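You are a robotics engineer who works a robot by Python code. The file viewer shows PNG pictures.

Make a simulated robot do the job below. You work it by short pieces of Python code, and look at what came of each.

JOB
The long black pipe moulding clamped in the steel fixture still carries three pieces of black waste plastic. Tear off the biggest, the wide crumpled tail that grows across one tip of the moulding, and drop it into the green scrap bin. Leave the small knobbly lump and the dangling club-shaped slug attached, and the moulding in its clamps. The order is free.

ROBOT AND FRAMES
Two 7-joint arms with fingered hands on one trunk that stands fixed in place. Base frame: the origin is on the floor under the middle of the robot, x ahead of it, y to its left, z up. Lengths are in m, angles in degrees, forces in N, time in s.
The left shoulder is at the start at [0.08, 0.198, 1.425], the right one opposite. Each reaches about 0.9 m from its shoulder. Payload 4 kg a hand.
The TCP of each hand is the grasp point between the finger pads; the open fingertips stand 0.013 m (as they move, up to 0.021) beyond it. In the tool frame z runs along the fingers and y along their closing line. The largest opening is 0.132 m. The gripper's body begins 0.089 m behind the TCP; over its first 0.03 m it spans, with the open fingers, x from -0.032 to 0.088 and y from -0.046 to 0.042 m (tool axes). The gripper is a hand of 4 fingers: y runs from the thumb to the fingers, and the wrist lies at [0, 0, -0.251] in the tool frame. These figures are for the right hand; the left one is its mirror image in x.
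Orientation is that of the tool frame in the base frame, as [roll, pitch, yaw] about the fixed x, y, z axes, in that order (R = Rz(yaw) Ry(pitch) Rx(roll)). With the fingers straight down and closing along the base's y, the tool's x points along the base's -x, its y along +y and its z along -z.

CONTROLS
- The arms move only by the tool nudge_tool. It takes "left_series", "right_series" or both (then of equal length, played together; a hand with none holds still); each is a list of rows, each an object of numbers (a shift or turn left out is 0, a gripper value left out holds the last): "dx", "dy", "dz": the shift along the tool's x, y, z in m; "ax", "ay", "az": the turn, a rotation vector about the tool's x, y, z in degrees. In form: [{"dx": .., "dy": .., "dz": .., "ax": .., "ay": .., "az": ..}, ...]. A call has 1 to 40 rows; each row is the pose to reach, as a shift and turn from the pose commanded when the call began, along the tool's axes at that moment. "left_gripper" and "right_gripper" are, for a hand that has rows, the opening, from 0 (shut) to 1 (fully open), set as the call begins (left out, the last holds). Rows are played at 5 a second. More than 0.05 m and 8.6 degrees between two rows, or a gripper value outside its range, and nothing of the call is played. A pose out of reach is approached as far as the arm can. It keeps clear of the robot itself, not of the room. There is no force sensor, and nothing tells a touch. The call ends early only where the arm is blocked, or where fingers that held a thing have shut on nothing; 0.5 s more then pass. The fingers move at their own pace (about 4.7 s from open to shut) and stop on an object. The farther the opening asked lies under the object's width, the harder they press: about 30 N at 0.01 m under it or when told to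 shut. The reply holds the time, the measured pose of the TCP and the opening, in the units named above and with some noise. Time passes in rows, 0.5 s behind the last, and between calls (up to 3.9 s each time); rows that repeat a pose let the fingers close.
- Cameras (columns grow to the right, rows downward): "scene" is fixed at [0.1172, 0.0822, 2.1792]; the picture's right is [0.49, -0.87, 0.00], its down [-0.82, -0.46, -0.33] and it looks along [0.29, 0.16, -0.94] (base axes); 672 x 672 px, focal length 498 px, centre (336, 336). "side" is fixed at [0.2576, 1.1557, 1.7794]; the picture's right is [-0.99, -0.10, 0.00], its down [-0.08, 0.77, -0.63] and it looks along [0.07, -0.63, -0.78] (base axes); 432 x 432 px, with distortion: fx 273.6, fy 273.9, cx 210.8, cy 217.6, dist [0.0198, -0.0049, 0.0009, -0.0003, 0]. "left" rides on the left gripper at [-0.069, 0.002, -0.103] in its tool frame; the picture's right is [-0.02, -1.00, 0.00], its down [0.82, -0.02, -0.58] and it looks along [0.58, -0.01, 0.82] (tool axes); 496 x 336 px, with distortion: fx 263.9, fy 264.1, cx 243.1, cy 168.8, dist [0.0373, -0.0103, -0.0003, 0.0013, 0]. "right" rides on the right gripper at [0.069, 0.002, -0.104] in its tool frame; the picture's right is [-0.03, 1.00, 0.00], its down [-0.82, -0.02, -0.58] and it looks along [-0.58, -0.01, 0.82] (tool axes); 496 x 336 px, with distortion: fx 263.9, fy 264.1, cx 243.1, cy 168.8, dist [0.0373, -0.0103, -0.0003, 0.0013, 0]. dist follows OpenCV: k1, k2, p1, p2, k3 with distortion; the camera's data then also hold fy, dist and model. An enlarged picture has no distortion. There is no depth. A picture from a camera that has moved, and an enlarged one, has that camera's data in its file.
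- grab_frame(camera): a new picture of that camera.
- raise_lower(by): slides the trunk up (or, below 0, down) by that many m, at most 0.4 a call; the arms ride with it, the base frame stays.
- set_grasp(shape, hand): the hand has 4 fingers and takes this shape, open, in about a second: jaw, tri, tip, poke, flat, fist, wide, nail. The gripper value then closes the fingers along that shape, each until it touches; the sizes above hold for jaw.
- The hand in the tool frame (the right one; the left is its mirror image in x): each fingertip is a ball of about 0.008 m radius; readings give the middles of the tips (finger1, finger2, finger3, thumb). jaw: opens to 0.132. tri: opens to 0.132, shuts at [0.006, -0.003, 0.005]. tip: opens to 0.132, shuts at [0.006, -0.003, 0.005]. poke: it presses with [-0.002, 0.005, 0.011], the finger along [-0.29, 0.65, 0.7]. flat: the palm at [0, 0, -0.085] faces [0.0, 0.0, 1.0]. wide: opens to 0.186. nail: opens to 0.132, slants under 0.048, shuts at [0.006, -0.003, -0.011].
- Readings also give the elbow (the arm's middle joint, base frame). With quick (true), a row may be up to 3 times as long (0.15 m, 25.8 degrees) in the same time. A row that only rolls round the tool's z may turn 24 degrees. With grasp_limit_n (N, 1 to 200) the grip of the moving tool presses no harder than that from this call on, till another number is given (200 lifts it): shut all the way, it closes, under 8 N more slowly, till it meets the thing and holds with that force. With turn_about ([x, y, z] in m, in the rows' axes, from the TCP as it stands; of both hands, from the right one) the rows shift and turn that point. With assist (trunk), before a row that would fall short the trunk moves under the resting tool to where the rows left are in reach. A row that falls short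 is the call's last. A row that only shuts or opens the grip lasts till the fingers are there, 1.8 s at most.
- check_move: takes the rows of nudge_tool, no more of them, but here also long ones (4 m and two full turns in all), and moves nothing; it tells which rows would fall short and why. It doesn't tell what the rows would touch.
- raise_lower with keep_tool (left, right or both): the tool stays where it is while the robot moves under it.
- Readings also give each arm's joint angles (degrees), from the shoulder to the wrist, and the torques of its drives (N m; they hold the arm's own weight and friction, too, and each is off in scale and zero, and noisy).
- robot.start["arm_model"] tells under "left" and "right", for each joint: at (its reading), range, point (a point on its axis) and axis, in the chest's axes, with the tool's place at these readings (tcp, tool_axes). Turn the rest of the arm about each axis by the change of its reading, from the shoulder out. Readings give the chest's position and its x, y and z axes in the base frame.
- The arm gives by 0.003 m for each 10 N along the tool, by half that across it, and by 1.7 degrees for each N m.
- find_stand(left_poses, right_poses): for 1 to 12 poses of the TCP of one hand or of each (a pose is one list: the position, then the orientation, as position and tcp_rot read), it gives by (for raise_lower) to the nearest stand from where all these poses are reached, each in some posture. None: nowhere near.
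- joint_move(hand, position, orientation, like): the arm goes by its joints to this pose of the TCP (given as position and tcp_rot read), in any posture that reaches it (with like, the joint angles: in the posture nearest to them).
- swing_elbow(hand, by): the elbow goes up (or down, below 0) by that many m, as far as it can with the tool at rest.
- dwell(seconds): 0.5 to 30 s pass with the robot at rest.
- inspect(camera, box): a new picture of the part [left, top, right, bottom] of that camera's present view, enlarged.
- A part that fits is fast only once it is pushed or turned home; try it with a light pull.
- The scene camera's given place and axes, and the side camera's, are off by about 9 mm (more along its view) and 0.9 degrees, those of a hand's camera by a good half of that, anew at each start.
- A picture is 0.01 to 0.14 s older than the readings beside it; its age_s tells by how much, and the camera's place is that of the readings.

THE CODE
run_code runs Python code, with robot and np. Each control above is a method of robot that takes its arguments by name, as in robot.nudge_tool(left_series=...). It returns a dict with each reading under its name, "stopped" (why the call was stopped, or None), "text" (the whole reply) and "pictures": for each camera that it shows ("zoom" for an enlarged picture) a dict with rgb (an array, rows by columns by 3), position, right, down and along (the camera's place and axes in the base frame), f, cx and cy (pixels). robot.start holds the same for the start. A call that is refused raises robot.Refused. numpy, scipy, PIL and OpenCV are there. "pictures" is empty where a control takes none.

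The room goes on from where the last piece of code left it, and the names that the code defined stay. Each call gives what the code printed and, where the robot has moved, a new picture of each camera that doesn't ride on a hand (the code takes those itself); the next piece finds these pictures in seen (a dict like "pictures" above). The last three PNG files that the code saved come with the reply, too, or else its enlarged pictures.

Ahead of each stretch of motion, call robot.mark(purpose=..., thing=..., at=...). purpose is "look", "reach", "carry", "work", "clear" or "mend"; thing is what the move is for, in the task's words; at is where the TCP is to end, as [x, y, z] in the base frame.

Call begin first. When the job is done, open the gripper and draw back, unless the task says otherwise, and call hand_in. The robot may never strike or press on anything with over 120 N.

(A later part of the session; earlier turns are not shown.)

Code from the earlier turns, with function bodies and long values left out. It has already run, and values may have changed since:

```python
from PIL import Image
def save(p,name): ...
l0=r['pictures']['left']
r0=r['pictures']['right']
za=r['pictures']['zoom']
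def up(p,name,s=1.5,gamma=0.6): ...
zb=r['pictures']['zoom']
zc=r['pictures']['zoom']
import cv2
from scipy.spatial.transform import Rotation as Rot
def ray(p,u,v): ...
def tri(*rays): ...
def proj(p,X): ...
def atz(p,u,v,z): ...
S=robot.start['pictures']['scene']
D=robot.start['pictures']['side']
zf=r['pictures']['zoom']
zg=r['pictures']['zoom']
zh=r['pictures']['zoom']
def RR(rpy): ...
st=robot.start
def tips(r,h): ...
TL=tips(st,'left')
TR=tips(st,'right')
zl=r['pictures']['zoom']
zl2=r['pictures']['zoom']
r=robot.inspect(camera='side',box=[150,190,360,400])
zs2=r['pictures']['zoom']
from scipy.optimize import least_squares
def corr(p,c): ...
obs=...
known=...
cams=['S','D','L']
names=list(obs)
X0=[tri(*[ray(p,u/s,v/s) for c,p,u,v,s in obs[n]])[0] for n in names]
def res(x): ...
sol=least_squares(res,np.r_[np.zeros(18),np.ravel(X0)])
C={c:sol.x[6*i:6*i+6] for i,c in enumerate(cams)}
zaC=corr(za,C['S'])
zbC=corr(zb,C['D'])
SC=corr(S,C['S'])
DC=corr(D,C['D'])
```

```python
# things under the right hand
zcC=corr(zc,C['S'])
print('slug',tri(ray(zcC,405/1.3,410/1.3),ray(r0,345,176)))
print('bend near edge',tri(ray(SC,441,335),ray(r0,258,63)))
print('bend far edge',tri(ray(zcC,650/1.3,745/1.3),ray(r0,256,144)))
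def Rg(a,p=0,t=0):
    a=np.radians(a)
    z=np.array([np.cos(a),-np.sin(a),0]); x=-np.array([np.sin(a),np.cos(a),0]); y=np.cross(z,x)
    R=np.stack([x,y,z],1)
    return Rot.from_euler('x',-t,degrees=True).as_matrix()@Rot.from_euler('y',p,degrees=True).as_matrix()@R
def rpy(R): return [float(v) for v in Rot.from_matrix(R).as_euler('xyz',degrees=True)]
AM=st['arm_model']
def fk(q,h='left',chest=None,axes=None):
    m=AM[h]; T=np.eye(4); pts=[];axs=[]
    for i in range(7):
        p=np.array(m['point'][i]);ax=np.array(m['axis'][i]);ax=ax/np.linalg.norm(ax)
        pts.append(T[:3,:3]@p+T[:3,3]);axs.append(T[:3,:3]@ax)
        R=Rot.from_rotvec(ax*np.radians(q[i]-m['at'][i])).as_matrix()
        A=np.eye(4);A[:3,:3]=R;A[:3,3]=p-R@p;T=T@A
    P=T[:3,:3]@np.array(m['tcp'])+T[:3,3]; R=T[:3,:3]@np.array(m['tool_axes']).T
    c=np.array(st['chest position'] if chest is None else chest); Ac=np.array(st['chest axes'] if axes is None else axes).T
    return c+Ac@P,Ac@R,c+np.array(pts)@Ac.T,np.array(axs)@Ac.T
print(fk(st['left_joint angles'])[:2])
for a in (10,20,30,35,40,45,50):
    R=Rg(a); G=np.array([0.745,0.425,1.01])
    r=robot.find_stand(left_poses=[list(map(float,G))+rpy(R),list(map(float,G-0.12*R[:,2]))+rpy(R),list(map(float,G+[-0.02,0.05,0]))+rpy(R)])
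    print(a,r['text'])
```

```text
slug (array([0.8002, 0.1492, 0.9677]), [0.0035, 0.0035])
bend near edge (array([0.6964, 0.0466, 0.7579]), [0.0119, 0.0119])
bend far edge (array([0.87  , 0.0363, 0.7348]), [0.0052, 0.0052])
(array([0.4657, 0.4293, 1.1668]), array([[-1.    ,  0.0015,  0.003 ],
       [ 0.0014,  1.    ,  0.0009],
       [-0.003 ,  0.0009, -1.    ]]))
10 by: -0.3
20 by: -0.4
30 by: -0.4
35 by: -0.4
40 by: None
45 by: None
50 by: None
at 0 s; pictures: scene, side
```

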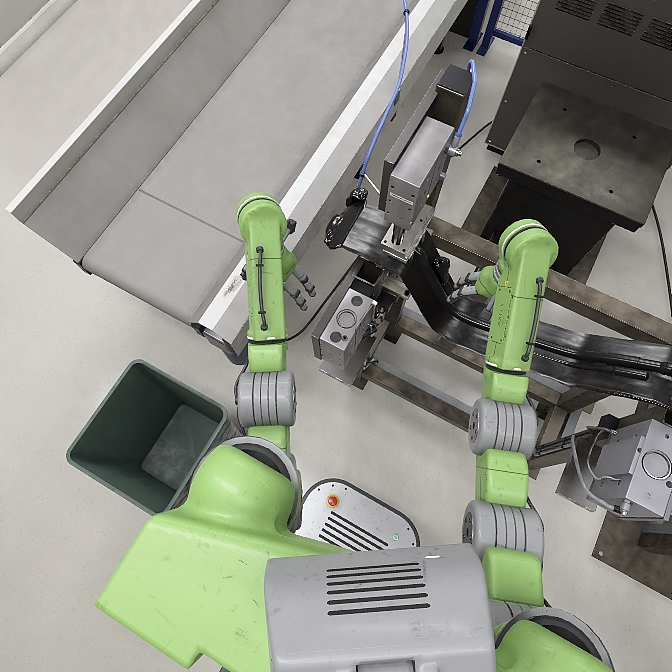

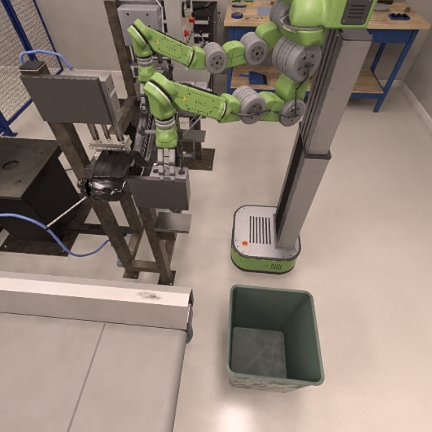

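```python
def ik(P,R,q0,dz=0,h='left',w=1e-4):
    rg=np.array(AM[h]['range']); c=np.array(st['chest position'])+[0,0,dz]
    q0=np.clip(q0,rg[:,0]+.01,rg[:,1]-.01)
    def f(q):
        p,r,_,_=fk(q,h,c)
        return np.r_[(p-P),0.2*Rot.from_matrix(r@R.T).as_rotvec(),w*np.radians(q-q0)]
    s=least_squares(f,q0,bounds=(rg[:,0],rg[:,1]),x_scale=50)
    return s.x,np.linalg.norm(s.fun[:3]),np.degrees(np.linalg.norm(s.fun[3:6])/0.2)
pts=np.array(AM['left']['point']); print([np.linalg.norm(pts[i]-pts[j]) for i,j in((1,2),(2,3),(3,5))])
rng=np.random.default_rng(0); rg=np.array(AM['left']['range'])
for a,p,dz in [(20,0,-.2),(30,0,-.2),(20,15,-.15),(30,15,-.15),(30,15,-.25),(35,20,-.25),(30,0,-.3)]:
    R=Rg(a,p); G=np.array([0.735,0.425,1.01])
    W=G-0.251*R[:,2]; print(a,p,dz,'wrist dist',np.linalg.norm(W-[0.08,0.198,1.425+dz]))
    sols=[]
    for k in range(8):
        q,e,er=ik(G,R,rng.uniform(rg[:,0],rg[:,1]),dz)
        sols.append((round(e+er/300,4),q.round(0)))
    sols.sort(key=lambda s:s[0])
    for s in sols[:4]: print('   ',s)
```

```text
[np.float64(0.16790801052957538), np.float64(0.17173925002747623), np.float64(0.3073122841670993)]
20 0 -0.2 wrist dist 0.5654858378172867
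    (np.float64(0.0), array([  37.,   23.,   27.,   51., -115.,   67.,  -96.]))
    (np.float64(0.0), array([  37.,   18.,   43.,   35., -112.,   67., -101.]))
    (np.float64(0.0), array([  37.,   25.,   22.,   55., -116.,   68.,  -95.]))
    (np.float64(0.0), array([  37.,   26.,   19.,   58., -117.,   68.,  -94.]))
30 0 -0.2 wrist dist 0.601663682618154
    (np.float64(0.0), array([  39.,   52.,  -18.,   65., -117.,   82., -104.]))
    (np.float64(0.0), array([  39.,   43.,   -1.,   56., -117.,   82., -105.]))
    (np.float64(0.0), array([ 39.,  36.,  17.,  43., 111., -82., 119.]))
    (np.float64(0.0), array([  39.,   34.,   46.,    2., -110.,   82., -123.]))
20 15 -0.15 wrist dist 0.5674048024086498
    (np.float64(0.0), array([ 36.,  20.,  42.,  36.,  89., -71., 132.]))
    (np.float64(0.0), array([ 36.,  31.,  10.,  63.,  86., -74., 141.]))
    (np.float64(0.0), array([  36.,   18.,   55.,   19., -126.,   69.,  -93.]))
    (np.float64(0.0), array([ 36.,  19.,  62.,   4.,  94., -67., 118.]))
30 15 -0.15 wrist dist 0.6048836379026484
    (np.float64(0.0), array([  38.,   39.,   12.,   45., -131.,   85.,  -96.]))
    (np.float64(0.0), array([  38.,   50.,  -12.,   61., -131.,   86.,  -94.]))
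    (np.float64(0.1772), array([ 24.,  47., -12.,  96., 164., 109., -62.]))
    (np.float64(0.2408), array([  18.,   69.,  -26.,    2., -164.,  -82.,   41.]))
30 15 -0.25 wrist dist 0.5780451864500312
    (np.float64(0.0), array([ 38.,  33.,  57.,   5.,  99., -85., 133.]))
    (np.float64(0.0), array([ 38.,  33.,  54.,  11.,  98., -85., 135.]))
    (np.float64(0.0), array([ 38.,  58., -19.,  76.,  97., -92., 154.]))
    (np.float64(0.0), array([ 38.,  39.,  21.,  50.,  97., -91., 150.]))
35 20 -0.25 wrist dist 0.5998610410564196
    (np.float64(0.0), array([  39.,   56.,   -4.,   59., -141.,  100.,  -85.]))
    (np.float64(0.0), array([  39.,   62.,  -16.,   65.,  100., -100.,  157.]))
    (np.float64(0.0), array([ 39.,  43.,  35.,  24., 100., -96., 147.]))
    (np.float64(0.0), array([ 39.,  43.,  32.,  28., 100., -96., 148.]))
30 0 -0.3 wrist dist 0.5735845072712814
    (np.float64(0.0), array([  39.,   48.,   -4.,   70., -123.,   84.,  -89.]))
    (np.float64(0.0), array([ 39.,  48.,  -3.,  69., 105., -84., 140.]))
    (np.float64(0.0), array([  39.,   40.,   15.,   57., -122.,   84.,  -91.]))
    (np.float64(0.0), array([  39.,   43.,    7.,   63., -123.,   84.,  -90.]))
at 0 s; pictures: none, as the robot has not moved
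```

```python
Pc=np.array([0.4693,0.4304,1.1649]); Rc=RR([180,0,180])
def row(P,R,P0=None,R0=None):
    P0=Pc if P0 is None else P0; R0=Rc if R0 is None else R0
    d=R0.T@(np.array(P)-P0); v=np.degrees(Rot.from_matrix(R0.T@R).as_rotvec())
    return dict(zip(['dx','dy','dz','ax','ay','az'],map(float,np.r_[d,v])))
for a,p,dz in [(20,0,-.2),(30,0,-.2),(20,15,-.15),(30,15,-.2),(30,0,-.3)]:
    R=Rg(a,p); G=np.array([0.735,0.425,1.01-dz])
    r=robot.check_move(left_series=[row(G-0.12*R[:,2],R),row(G,R)])
    print(a,p,dz,r['text'])
    print(robot.find_stand(left_poses=[[0.735,0.425,1.01]+rpy(R)])['text'])
```

```text
20 0 -0.2 every row is in reach
left fingertips at the last pose, as now bent (base frame): [[0.744, 0.439, 1.137], [0.732, 0.405, 1.137], [0.731, 0.405, 1.285], [0.744, 0.439, 1.285]]
by: -0.4
30 0 -0.2 every row is in reach
left fingertips at the last pose, as now bent (base frame): [[0.746, 0.437, 1.137], [0.728, 0.406, 1.137], [0.728, 0.406, 1.285], [0.746, 0.437, 1.285]]
by: -0.4
20 15 -0.15 every row is in reach
left fingertips at the last pose, as now bent (base frame): [[0.724, 0.439, 1.086], [0.712, 0.405, 1.089], [0.751, 0.405, 1.232], [0.763, 0.439, 1.229]]
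by: -0.3
30 15 -0.2 every row is in reach
left fingertips at the last pose, as now bent (base frame): [[0.727, 0.437, 1.136], [0.709, 0.406, 1.14], [0.748, 0.406, 1.283], [0.765, 0.437, 1.279]]
by: -0.3
30 0 -0.3 every row is in reach
left fingertips at the last pose, as now bent (base frame): [[0.746, 0.437, 1.237], [0.728, 0.406, 1.237], [0.728, 0.406, 1.385], [0.746, 0.437, 1.385]]
by: -0.4
at 0 s; pictures: scene, side
```

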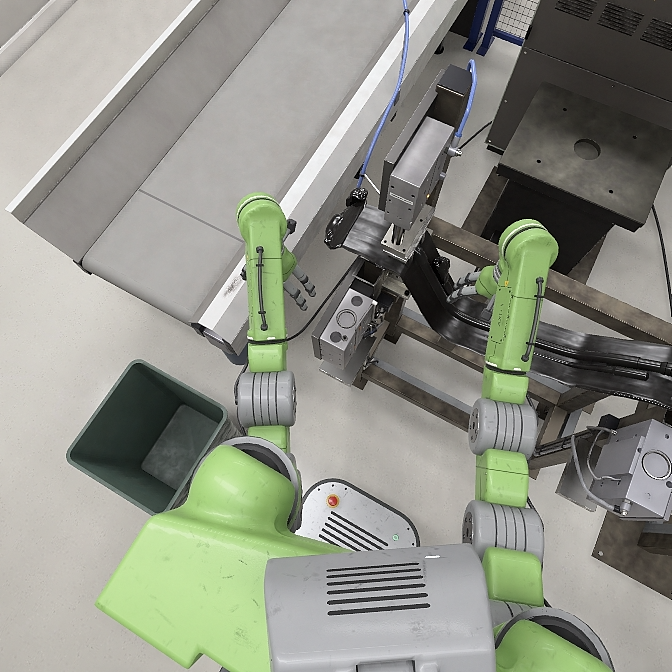

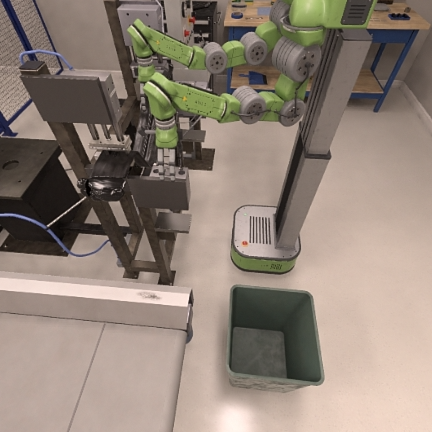

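```python
from scipy.spatial.transform import Slerp
def path(P,R,n=None,step=0.04,ang=7.5):
    P=np.array(P,float); rv=Rot.from_matrix(Rc.T@R).as_rotvec()
    if n is None: n=int(np.ceil(1.25*max(np.linalg.norm(P-Pc)/step,np.degrees(np.linalg.norm(rv))/ang,1)))
    t=np.arange(1,n+1)/n; s=0.5*t+0.5*(3*t*t-2*t**3)
    return [(Pc+(P-Pc)*k,Rc@Rot.from_rotvec(rv*k).as_matrix()) for k in s]
def show(r):
    for k in ('stopped','clock','left_position','left_tcp_rot','left_opening','left_fingertips','left_joint angles','left_joint torques','left_elbow','right_position','chest position'): print(k,r.get(k))
def play(poses,**kw):
    global Pc,Rc,last
    r=robot.nudge_tool(left_series=[row(p,R) for p,R in poses],**kw); last=r
    if r['stopped'] is None: Pc,Rc=np.array(poses[-1][0]),poses[-1][1]
    else: print(r['text'])
    show(r); return r
DZ=-0.22
G=np.array([0.735,0.425,1.012]); R1=Rg(32,4); PRE=G-0.135*R1[:,2]
poses=path(PRE-[0,0,DZ],R1)
chk=robot.check_move(left_series=[row(p,R) for p,R in poses]+[row(G-[0,0,DZ],R1)]); print(len(poses),PRE,chk['text'])
if chk['text'].startswith('every row'):
    robot.mark(purpose='reach',thing='the wide crumpled tail',at=[float(v) for v in PRE])
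    r=play(poses)
    l1=robot.grab_frame(camera='left')['pictures']['left']; up(l1,'l1.png',2,0.7)
```

```text
17 [0.6208 0.4965 1.02  ] every row is in reach
left fingertips at the last pose, as now bent (base frame): [[0.742, 0.436, 1.158], [0.723, 0.406, 1.159], [0.733, 0.406, 1.307], [0.752, 0.436, 1.305]]
stopped None
clock 4.0
left_position [0.6211, 0.4973, 1.2396]
left_tcp_rot [-93.2, -2.0, -122.2]
left_opening 0.1318
left_fingertips [[-0.0174, 0.0739, 0.0051], [0.0181, 0.0739, 0.0053], [0.018, -0.0735, 0.0041], [-0.0181, -0.0742, 0.0052]]
left_joint angles [53.0, 21.5, 57.9, 14.8, 118.8, -103.3, 128.6]
left_joint torques [0.67, 18.95, 12.16, 6.08, 1.14, 0.5, -0.15]
left_elbow [0.2209, 0.3845, 1.2688]
right_position [0.635, 0.0117, 1.1646]
chest position [0.0043, 0.0029, 1.4212]
at 4 s; pictures: scene, side, l1.png
```

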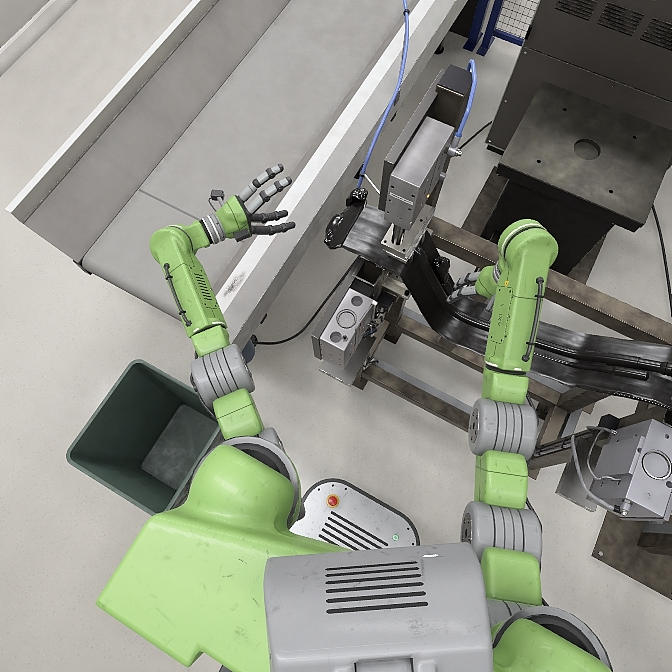

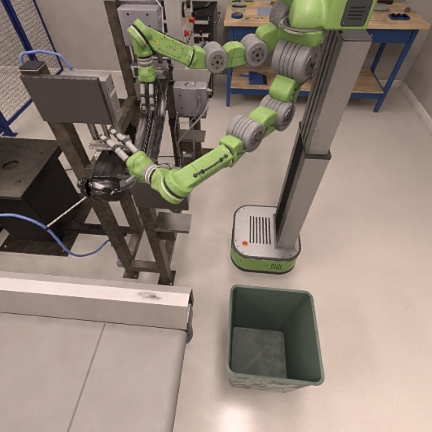

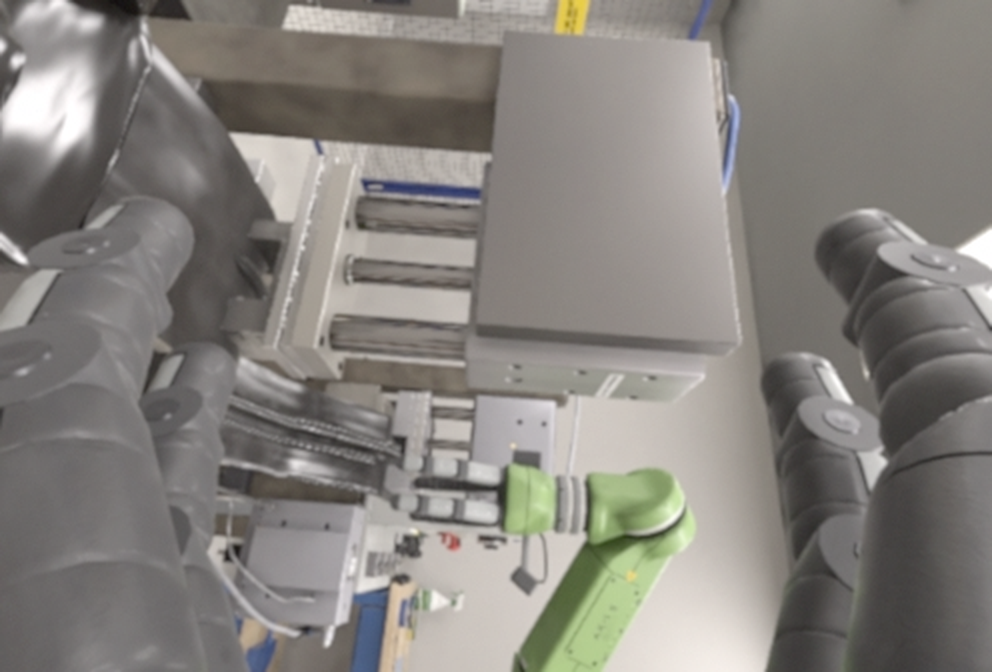

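```python
r=robot.raise_lower(by=DZ); show(r); Pc=Pc+[0,0,DZ]; rpre=r
l2=robot.grab_frame(camera='left')['pictures']['left']; up(l2,'l2.png',2,0.7)
l2z=robot.inspect(camera='left',box=[120,0,360,163])['pictures']['zoom']; up(l2z,'l2z.png',2,0.6)
```

```text
stopped None
clock 7.2
left_position [0.6196, 0.4971, 1.0194]
left_tcp_rot [-93.2, -2.0, -122.2]
left_opening 0.1318
left_fingertips [[-0.0174, 0.0739, 0.0051], [0.0181, 0.0739, 0.0053], [0.018, -0.0735, 0.0041], [-0.0181, -0.0742, 0.0052]]
left_joint angles [53.0, 21.7, 55.1, 17.9, 118.7, -103.3, 128.9]
left_joint torques [0.31, 18.75, 12.83, 5.99, 1.12, 0.54, -0.11]
left_elbow [0.22, 0.3826, 1.047]
right_position [0.6342, 0.0106, 0.9453]
chest position [0.0036, 0.0013, 1.2072]
at 7 s; pictures: scene, side, l2.png, l2z.png
```

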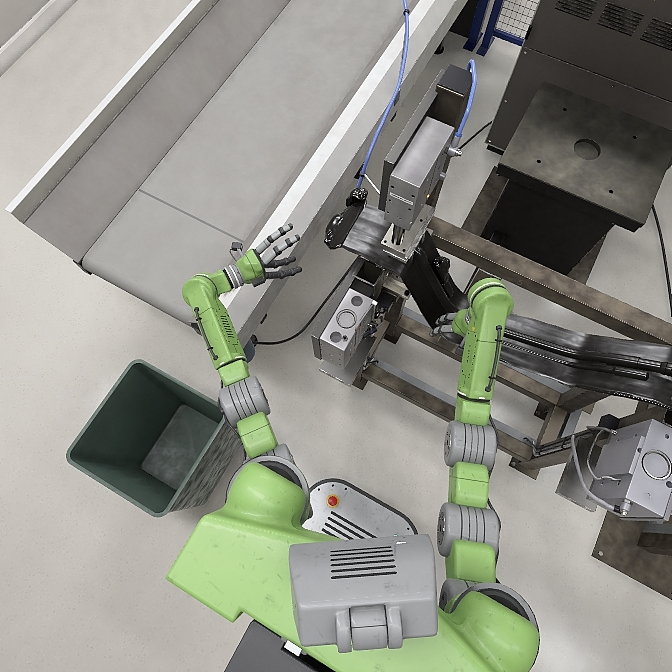

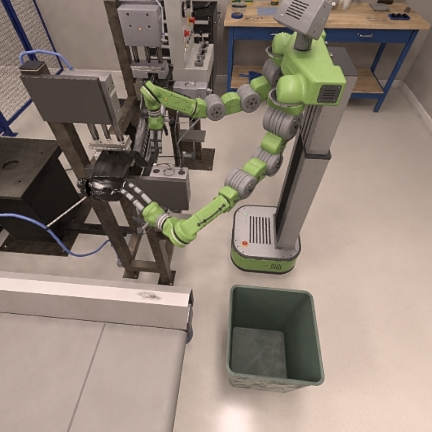

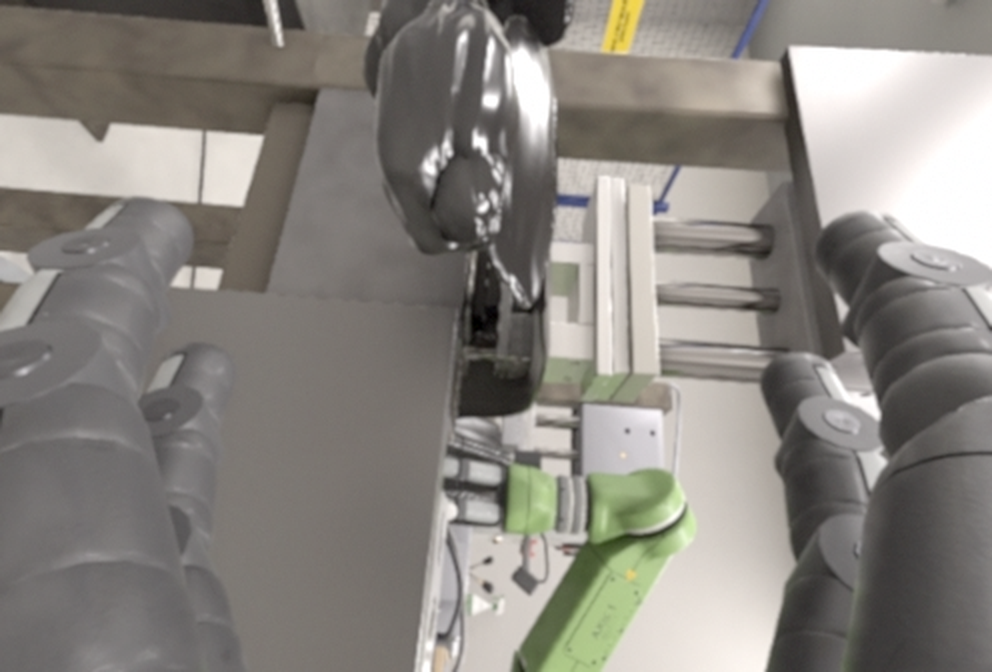

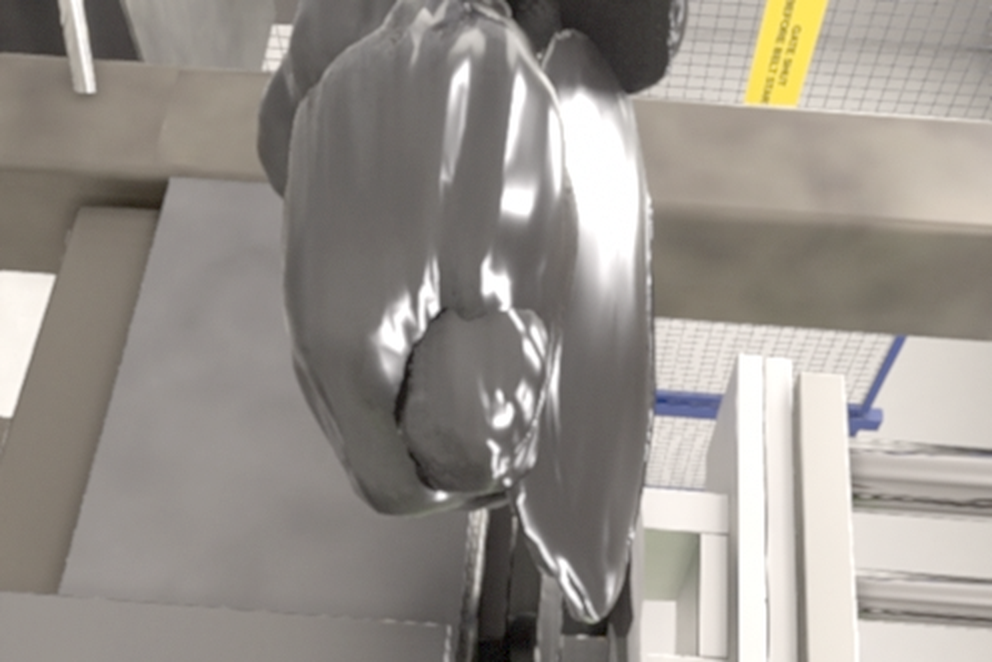

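```python
pa=np.array([(600,177),(650,185),(683,220),(684,250),(668,298),(678,318),(672,345),(640,385),(560,515),(490,635),(440,740),(424,778),(370,790),(345,801),(305,803),(278,772),(240,720),(248,680),(258,640),(257,600),(280,540),(320,475),(350,448),(400,435),(435,405),(480,375),(462,345),(465,295),(492,268),(505,228),(530,200),(570,180)])
pb=np.array([(82,345),(95,300),(125,280),(165,274),(205,280),(240,265),(290,257),(450,260),(560,272),(620,283),(660,305),(670,330),(655,378),(630,408),(654,455),(635,495),(590,548),(540,557),(440,560),(380,545),(290,547),(265,525),(245,485),(225,503),(195,505),(150,475),(122,430),(120,405),(95,385)])
pl=np.array([(300,-400),(300,0),(285,60),(260,110),(262,160),(284,200),(285,300),(300,390),(350,495),(385,515),(450,512),(512,500),(525,545),(560,595),(592,622),(612,610),(635,530),(652,400),(652,200),(635,95),(665,80),(685,20),(685,-400)])
# hand camera correction carried over in the tool frame
R0=RR(st['left_tcp_rot'])
def CL(r):
    M=RR(r['left_tcp_rot'])@R0.T; return np.r_[M@C['L'][:3],M@C['L'][3:]]
l2zC=corr(l2z,CL(rpre))
for lz in (l2z,l2zC):
    print('knob',tri(ray(zaC,285/1.5,690/1.5),ray(zbC,575/2,450/2),ray(lz,470/2,400/2)))
    print('lip',tri(ray(zaC,305/1.5,803/1.5),ray(zbC,655/2,460/2),ray(lz,380/2,513/2)))
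    print('slab',tri(ray(zaC,360/1.5,783/1.5),ray(zbC,670/2,325/2),ray(lz,592/2,620/2)))
xs=np.arange(0.66,0.88,0.002);ys=np.arange(0.37,0.48,0.001);zs=np.arange(0.95,1.07,0.001)
V=np.stack(np.meshgrid(xs,ys,zs,indexing='ij'),-1).reshape(-1,3)
def inside(p,poly,s):
    m=np.zeros((2000,2000),np.uint8); cv2.fillPoly(m,[(poly+500).astype(np.int32)],1)
    X=V-p['position']; d=X@p['along']; u=(X@p['right']/d*p['f']+p['cx'])*s+500; v=(X@p['down']/d*p['f']+p['cy'])*s+500
    return m[np.clip(v,0,1999).astype(int),np.clip(u,0,1999).astype(int)]>0
H=(inside(zaC,pa,1.5)&inside(zbC,pb,2)&inside(l2zC,pl,2)).reshape(len(xs),len(ys),len(zs))
tiles=[]
for x in (0.69,0.71,0.73,0.75,0.77,0.79):
    i=int(round((x-0.66)/0.002)); im=cv2.resize((255-H[i].T[::-1]*160).astype(np.uint8),None,fx=3,fy=3,interpolation=cv2.INTER_NEAREST)
    im[::30,:]=180; im[:,::30]=180; im[:,0]=0; im[0]=0; cv2.putText(im,str(x),(5,20),0,0.6,0); tiles.append(im)
Image.fromarray(np.vstack([np.hstack(tiles[:3]),np.hstack(tiles[3:])])).save('hull.png')
print('slab/bulge line',tri(ray(zaC,425/1.5,510/1.5),ray(zbC,400/2,388/2),ray(l2zC,577/2,220/2)))
```

```text
knob (array([0.7009, 0.4381, 1.0082]), [0.0003, 0.0001, 0.0002])
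lip (array([0.683 , 0.4228, 0.9906]), [0.0009, 0.0008, 0.001])
slab (array([0.6733, 0.4016, 1.035 ]), [0.0015, 0.0017, 0.0018])
knob (array([0.7001, 0.4368, 1.0068]), [0.0017, 0.0016, 0.0031])
lip (array([0.6819, 0.4218, 0.9894]), [0.0011, 0.0017, 0.0027])
slab (array([0.6722, 0.4006, 1.0338]), [0.0012, 0.002, 0.0025])
slab/bulge line (array([0.7576, 0.4274, 1.0231]), [0.0001, 0.0025, 0.0024])
at 7 s; pictures: hull.png
```

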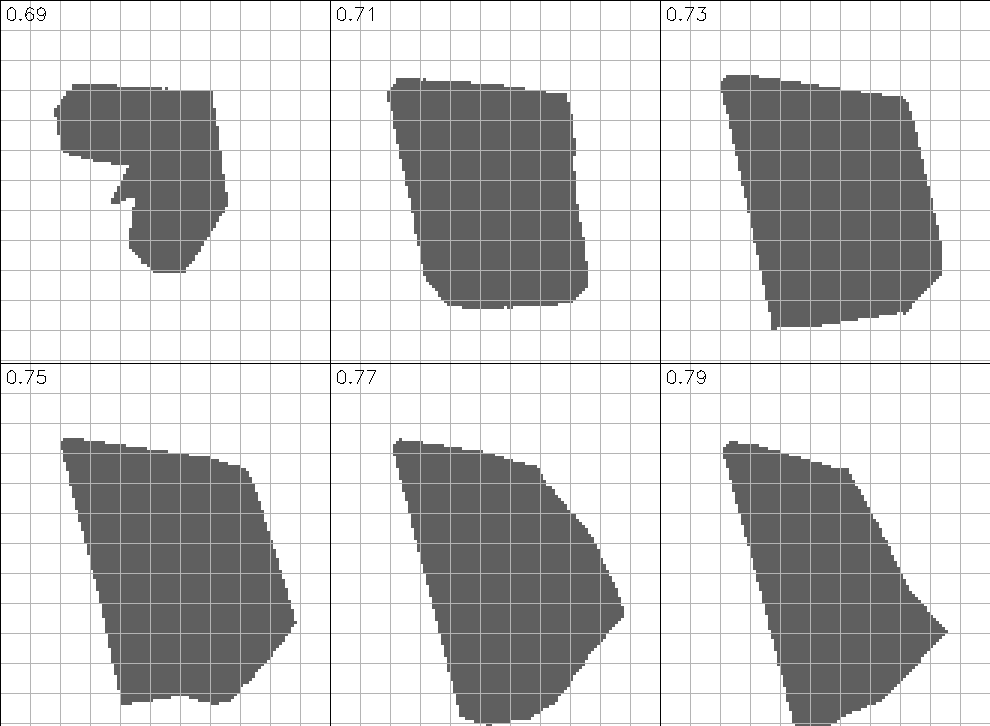

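```python
from scipy.spatial import cKDTree
HP=V[H.ravel()]; tree=cKDTree(HP)
G=np.array([0.745,0.425,1.002]); R2=Rg(22,3,24)
print(R2)
def approach(n=10):
    out=[]; rv=Rot.from_matrix(Rc.T@R2).as_rotvec(); M=G-0.085*R2[:,2]
    for k in range(1,n+1):
        t=k/n; s=0.4*t+0.6*(3*t*t-2*t**3); u=min(1,k/5); u=0.5*u+0.5*(3*u*u-2*u**3)
        out.append(((1-s)**2*Pc+2*s*(1-s)*M+s*s*G,Rc@Rot.from_rotvec(rv*u).as_matrix()))
    return out
poses=approach()
for P,R in poses:
    ds=[];ymin=9
    for sx in(-1,1):
        for sy in(-1,1):
            f=np.linspace([0.018*sx,0.074*sy,0.005],[0.018*sx,0.035*sy,-0.089],12)@R.T+P
            ds.append(tree.query(f)[0].min()-0.009); ymin=min(ymin,f[:,1].min()-0.01)
    print(P,np.array(ds),'palm',round(tree.query(P+R@[0,0,-0.085])[0],3),'cam',round(tree.query(P+R@[-0.069,0,-0.103])[0],3),'ymin',round(ymin,3))
print(robot.check_move(left_series=[row(p,R) for p,R in poses]+[row(G+[-0.01,0.06,0.02],Rg(22,3,-15))])['text'])
q,e,er=ik(G,R2,np.array(rpre['left_joint angles']),DZ); print(q,e,er); print(fk(q,chest=rpre['chest position'])[2])
```

```text
[[-0.3741 -0.0523  0.9259]
 [-0.8391 -0.4062 -0.362 ]
 [ 0.395  -0.9123  0.108 ]]
[0.6261 0.4919 1.017 ] [0.0853 0.081  0.0745 0.0814] palm 0.158 cam 0.197 ymin 0.459
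[0.6344 0.4851 1.013 ] [0.0804 0.07   0.0677 0.0696] palm 0.148 cam 0.187 ymin 0.446
[0.6456 0.4768 1.0087] [0.0735 0.0575 0.0595 0.0564] palm 0.135 cam 0.174 ymin 0.43
[0.6591 0.4676 1.0048] [0.0635 0.0464 0.0509 0.0439] palm 0.119 cam 0.158 ymin 0.415
[0.6746 0.4583 1.0019] [0.0523 0.0384 0.0415 0.0344] palm 0.102 cam 0.141 ymin 0.401
[0.6911 0.4492 1.0002] [0.0406 0.0345 0.0306 0.0291] palm 0.085 cam 0.123 ymin 0.392
[0.7078 0.441  0.9997] [0.0312 0.0299 0.0208 0.0227] palm 0.067 cam 0.107 ymin 0.384
[0.7233 0.434  1.0001] [0.0241 0.025  0.0128 0.018 ] palm 0.05 cam 0.092 ymin 0.377
[0.7362 0.4285 1.0011] [0.0193 0.0206 0.0072 0.0133] palm 0.037 cam 0.081 ymin 0.372
[0.745 0.425 1.002] [0.0163 0.0173 0.0035 0.0098] palm 0.027 cam 0.074 ymin 0.368
every row is in reach
left fingertips at the last pose, as now bent (base frame): [[0.741, 0.518, 0.955], [0.728, 0.485, 0.947], [0.735, 0.447, 1.089], [0.749, 0.479, 1.097]]
[ 36.3553  22.2219  49.0906  15.0836 118.3894 -68.6253 124.1601] 2.5943852273159016e-08 1.0899440326648794e-05
[[0.0793 0.1969 1.3074]
 [0.0793 0.197  1.2073]
 [0.1306 0.2345 1.0519]
 [0.268  0.3357 1.0322]
 [0.3446 0.3921 0.9901]
 [0.5114 0.5149 0.9771]
 [0.5763 0.4896 0.9847]]
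at 7 s; pictures: scene, side
```

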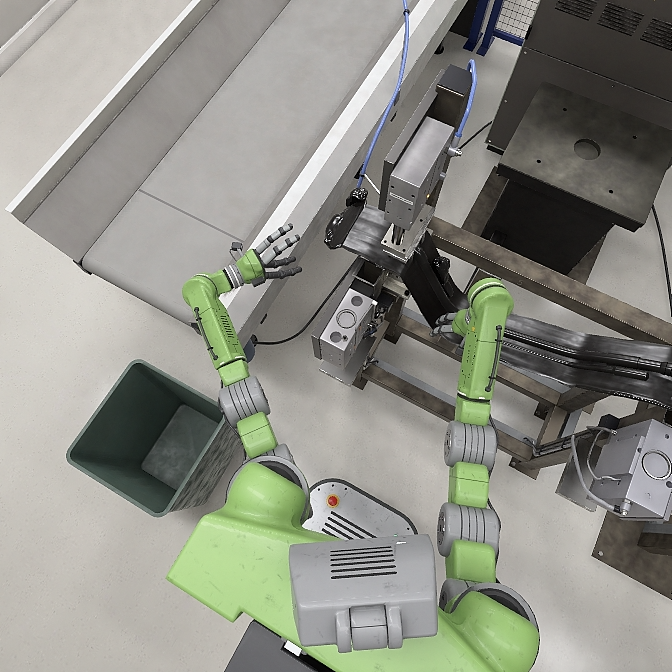

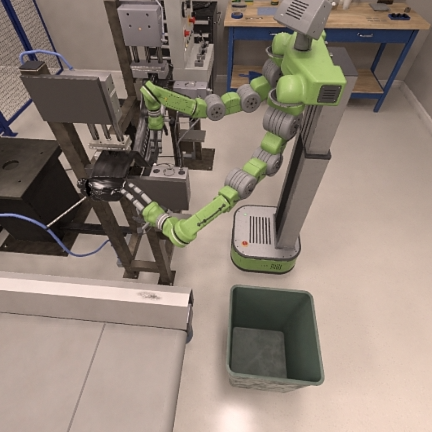

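```python
G=np.array([0.745,0.425,1.004]); poses=approach()
robot.mark(purpose='reach',thing='the wide crumpled tail',at=[float(v) for v in G])
r=play(poses); ropen=r
l3=robot.grab_frame(camera='left')['pictures']['left']; up(l3,'l3.png',2,0.6)
z=robot.inspect(camera='scene',box=[280,165,400,285])['pictures']['zoom']; up(z,'z1.png',1.3)
z=robot.inspect(camera='side',box=[70,150,160,240])['pictures']['zoom']; up(z,'z2.png',2)
```

```text
stopped None
clock 10.4
left_position [0.7443, 0.424, 1.0048]
left_tcp_rot [-83.3, -23.3, -114.1]
left_opening 0.1318
left_fingertips [[-0.0174, 0.0739, 0.0051], [0.0181, 0.0739, 0.0053], [0.018, -0.0735, 0.0041], [-0.0181, -0.0742, 0.0052]]
left_joint angles [36.4, 20.2, 50.6, 18.0, 116.9, -68.5, 126.8]
left_joint torques [0.81, 18.12, 13.12, 6.74, 0.84, 0.12, -0.06]
left_elbow [0.2647, 0.3329, 1.0215]
right_position [0.6346, 0.0105, 0.945]
chest position [0.0035, 0.0022, 1.202]
at 10 s; pictures: scene, side, l3.png, z1.png, z2.png
```

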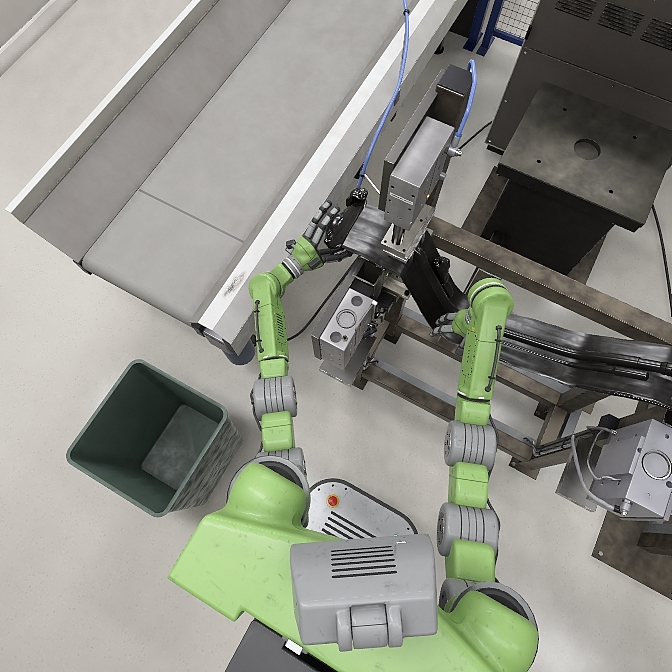

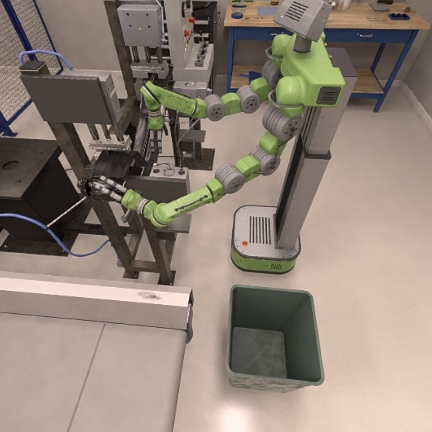

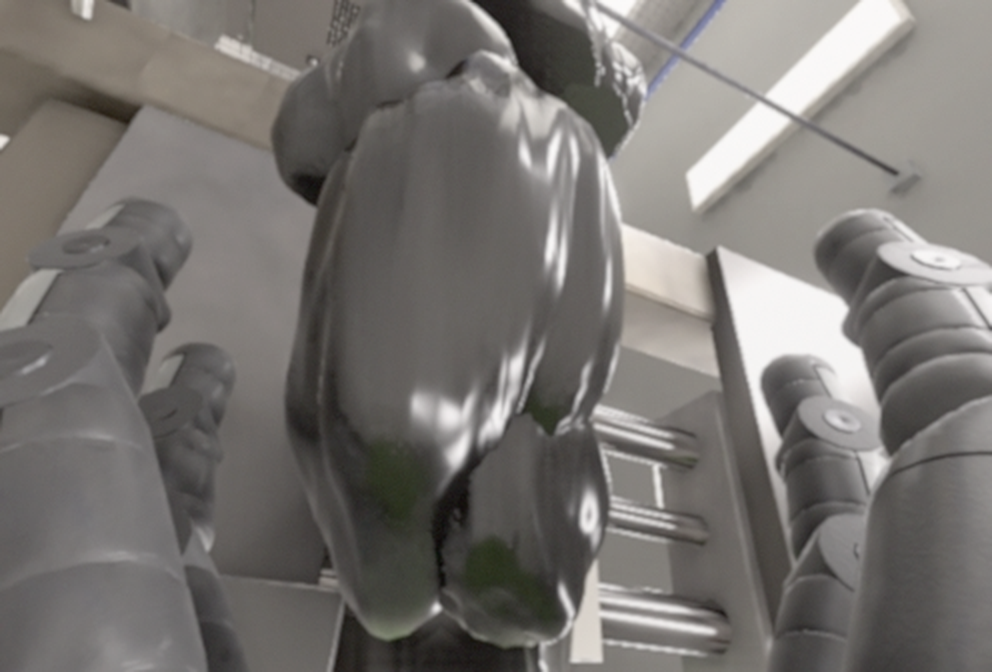

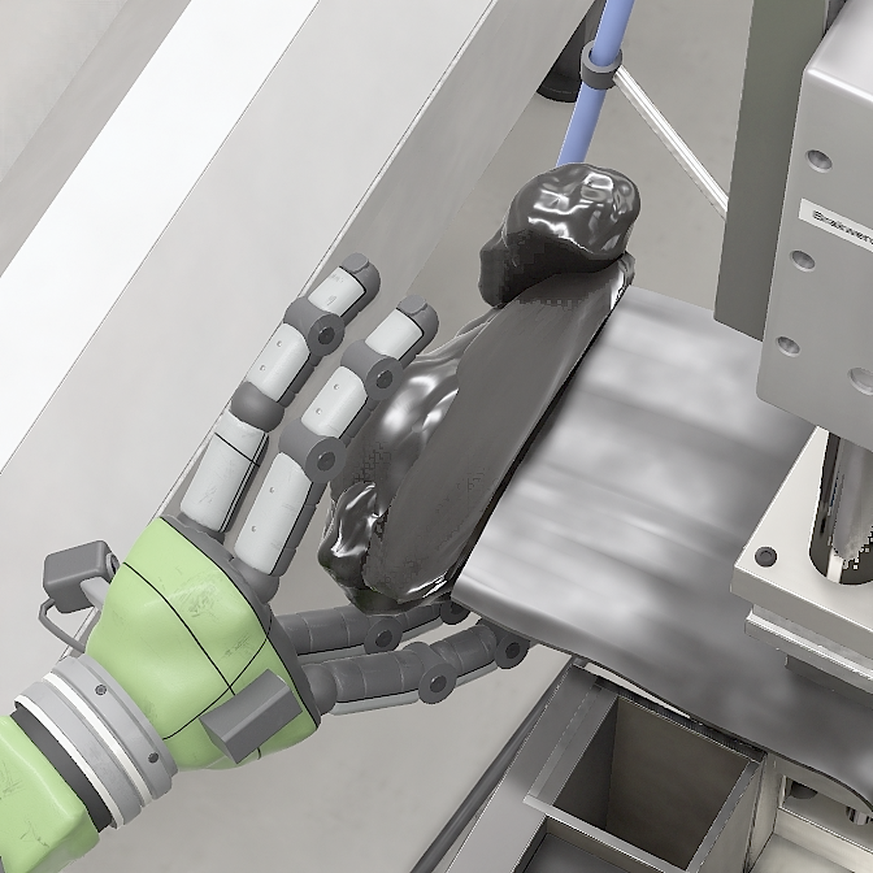

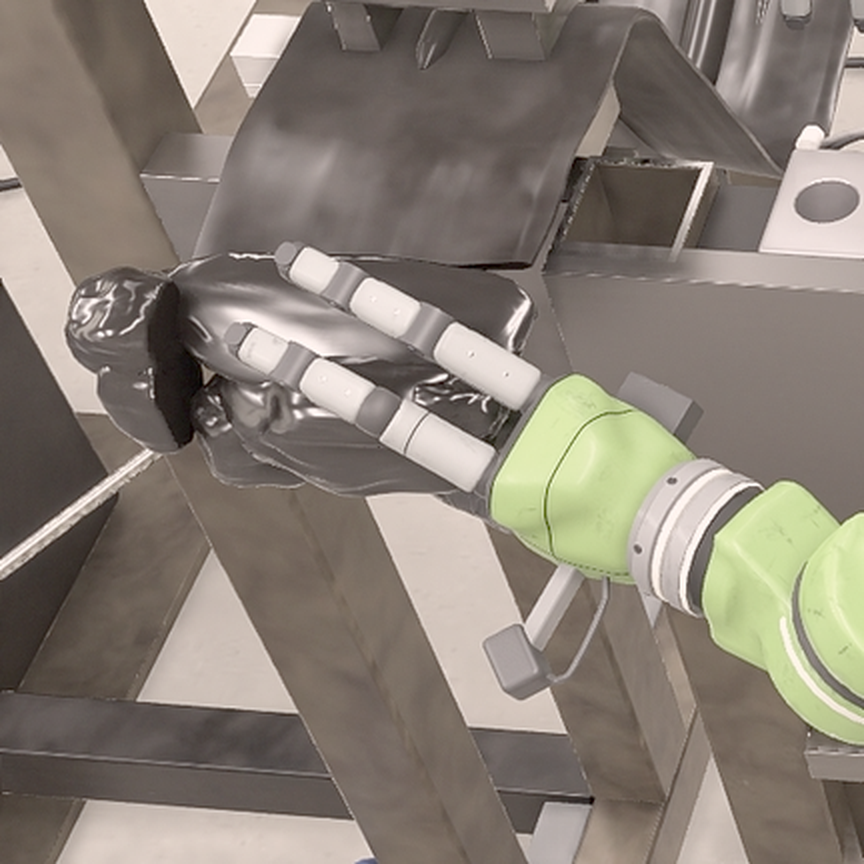

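```python
r=play([(Pc,Rc)]*3,left_gripper=0.0); rgrip=r
def looks():
    global lh
    lh=robot.grab_frame(camera='left')['pictures']['left']; up(lh,'l3.png',2,0.6)
    z=robot.inspect(camera='scene',box=[280,165,400,285])['pictures']['zoom']; up(z,'z1.png',1.3)
    z=robot.inspect(camera='side',box=[70,150,160,240])['pictures']['zoom']; up(z,'z2.png',2)
looks(); print(r['text'])
print(robot.grab_frame(camera='left').keys())
```

```text
stopped None
clock 15.5
left_position [0.7452, 0.4231, 1.0044]
left_tcp_rot [-83.3, -23.1, -114.2]
left_opening 0.0308
left_fingertips [[-0.0179, 0.0308, 0.0041], [0.0184, 0.0303, 0.0036], [0.0184, -0.0146, 0.0027], [-0.0188, -0.013, 0.002]]
left_joint angles [36.4, 20.5, 50.4, 17.9, 116.9, -68.5, 126.8]
left_joint torques [2.09, 17.72, 12.92, 6.16, 0.97, 0.15, -0.03]
left_elbow [0.2642, 0.3331, 1.0255]
right_position [0.637, 0.0103, 0.9441]
chest position [0.0047, 0.002, 1.2011]
clock: 15.5
left_position: [0.7452, 0.4231, 1.0044]
left_tcp_rot: [-83.3, -23.1, -114.2]
left_opening: 0.0308
left_shape: jaw
left_fingertips: [[-0.0179, 0.0308, 0.0041], [0.0184, 0.0303, 0.0036], [0.0184, -0.0146, 0.0027], [-0.0188, -0.013, 0.002]]
left_joint angles: [36.4, 20.5, 50.4, 17.9, 116.9, -68.5, 126.8]
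left_joint torques: [2.09, 17.72, 12.92, 6.16, 0.97, 0.15, -0.03]
left_elbow: [0.2642, 0.3331, 1.0255]
right_position: [0.637, 0.0103, 0.9441]
right_tcp_rot: [-179.9, -0.1, 179.8]
right_opening: 0.1321
right_shape: jaw
right_fingertips: [[0.0179, 0.0739, 0.0054], [-0.0179, 0.0734, 0.0049], [-0.018, -0.0734, 0.0051], [0.0184, -0.0738, 0.0047]]
right_joint angles: [-20.5, 52.8, 19.6, 46.1, 104.3, 165.4, 34.9]
right_joint torques: [-1.19, 16.57, 16.05, 4.09, -0.05, 0.03, 0.13]
right_elbow: [0.3642, -0.0923, 1.085]
left joints allow a turn about the tool's z of: [310.0, -50.0]
trunk travel left (down, up): [-0.614, 0.226]
chest position: [0.0047, 0.002, 1.2011]
chest axes: [[1.0, -0.0004, -0.0042], [0.0004, 1.0, -0.0013], [0.0042, 0.0013, 1.0]]
dict_keys(['stopped', 'text', 'taken', 'pictures'])
at 16 s; pictures: scene, side, l3.png, z1.png, z2.png
```

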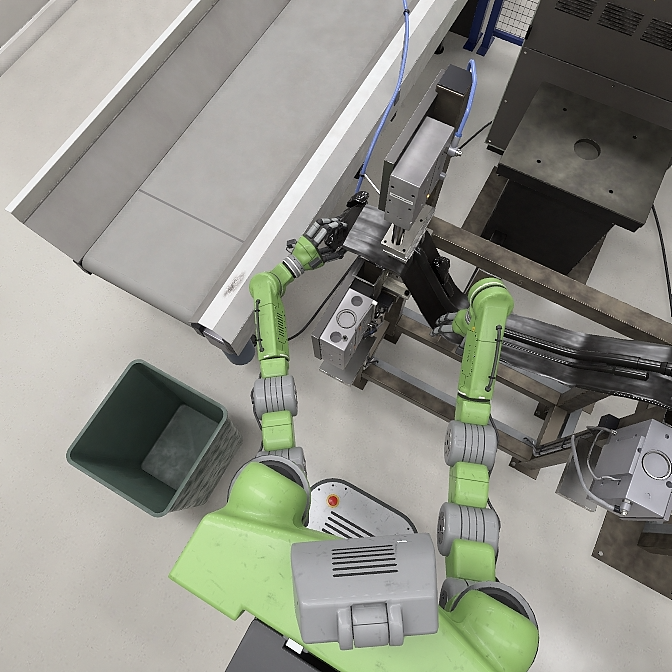

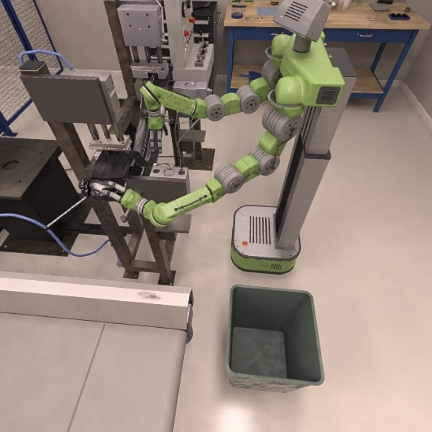

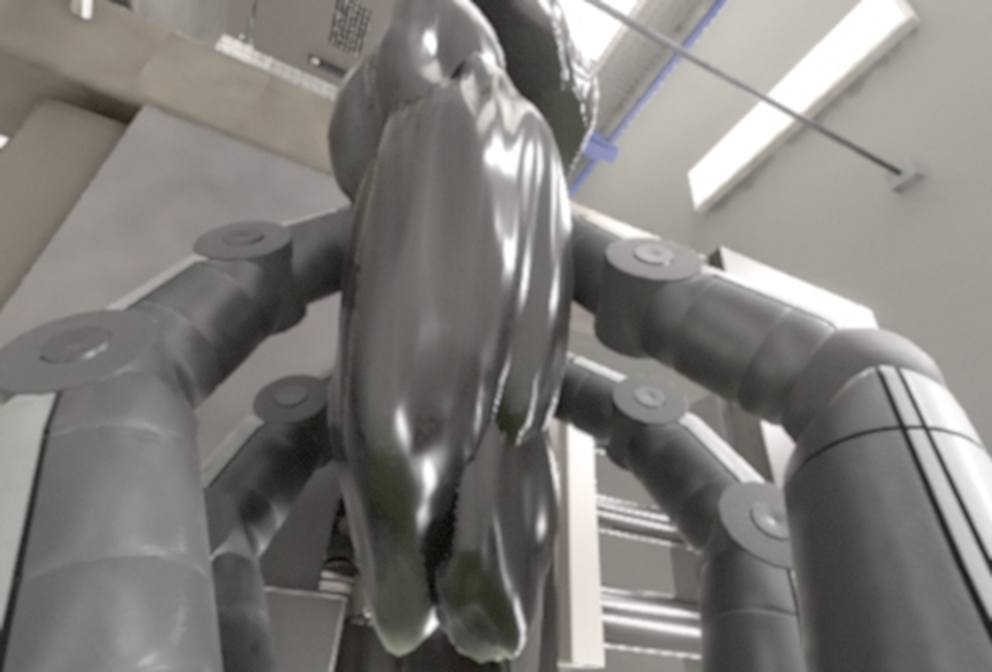

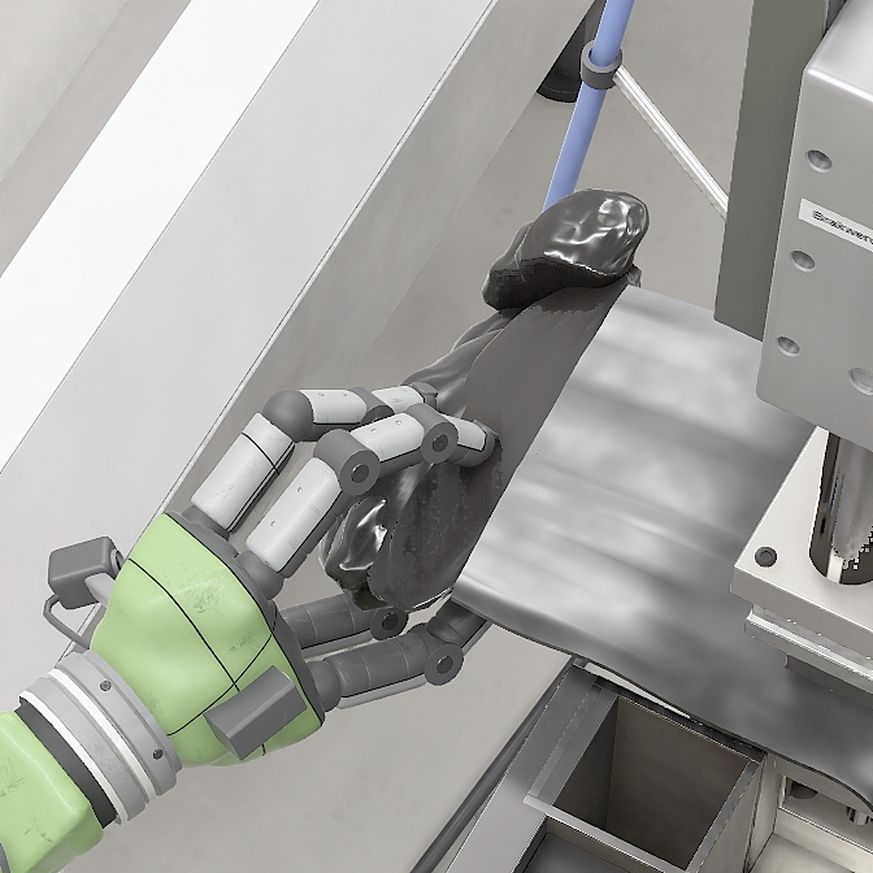

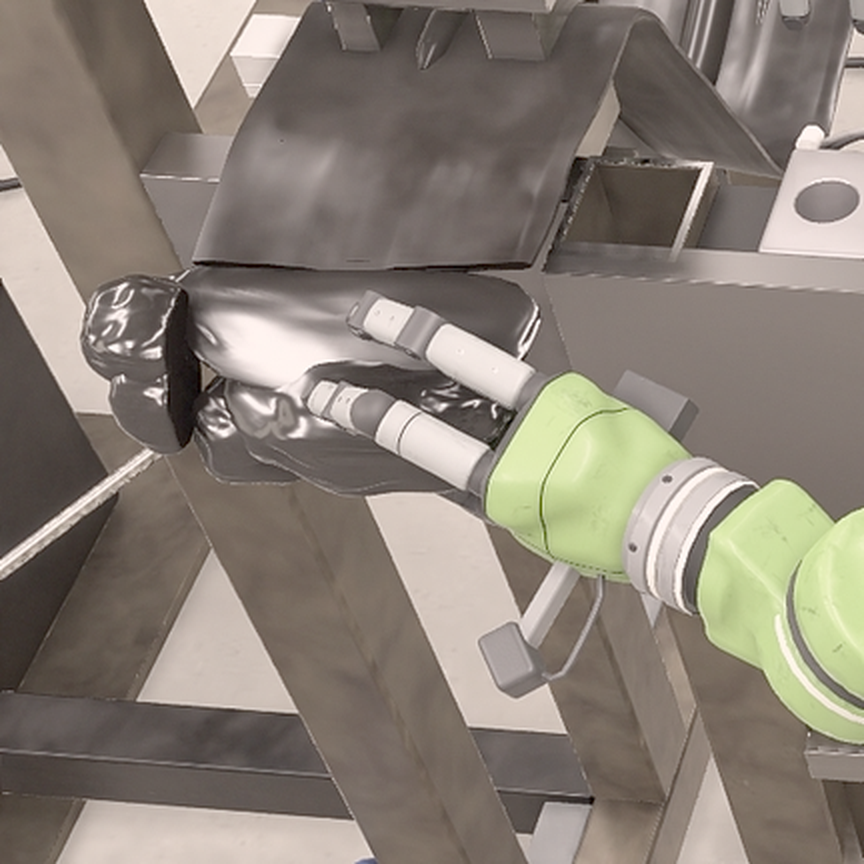

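```python
def force(r,ref):
    P,R,pts,axs=fk(r['left_joint angles'],chest=r['chest position'],axes=r['chest axes'])
    J=np.array([np.cross(a,P-p) for a,p in zip(axs,pts)])
    dt=np.array(r['left_joint torques'])-np.array(ref['left_joint torques'])
    w=1/np.array([.8,.8,.7,.5,.15,.15,.1])
    return np.linalg.lstsq(J*w[:,None],dt*w,rcond=None)[0],dt
U=np.array([-0.25,0.96,-0.1]);U/=np.linalg.norm(U)
T=Pc+0.017*U
robot.mark(purpose='work',thing='the wide crumpled tail',at=[float(v) for v in T])
r=play(path(T,Rc,n=4)); print(Pc,force(r,ropen)); looks()
```

```text
stopped None
clock 16.6
left_position [0.7458, 0.4243, 1.0045]
left_tcp_rot [-83.5, -23.1, -114.9]
left_opening 0.03
left_fingertips [[-0.0179, 0.0308, 0.0041], [0.0184, 0.0303, 0.0036], [0.0183, -0.0142, 0.0034], [-0.0174, -0.0114, 0.0021]]
left_joint angles [37.3, 22.9, 47.9, 17.1, 118.0, -70.5, 126.7]
left_joint torques [18.37, 18.57, 11.23, 5.06, 1.05, 4.31, -0.24]
left_elbow [0.2675, 0.3376, 1.026]
right_position [0.6371, 0.0062, 0.9434]
chest position [0.0061, -0.0046, 1.2026]
[0.7407 0.4414 1.0023] (array([-6.1874, 24.4208, -3.0608]), array([17.56,  0.45, -1.89, -1.68,  0.21,  4.19, -0.18]))
at 17 s; pictures: scene, side, l3.png, z1.png, z2.png
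```

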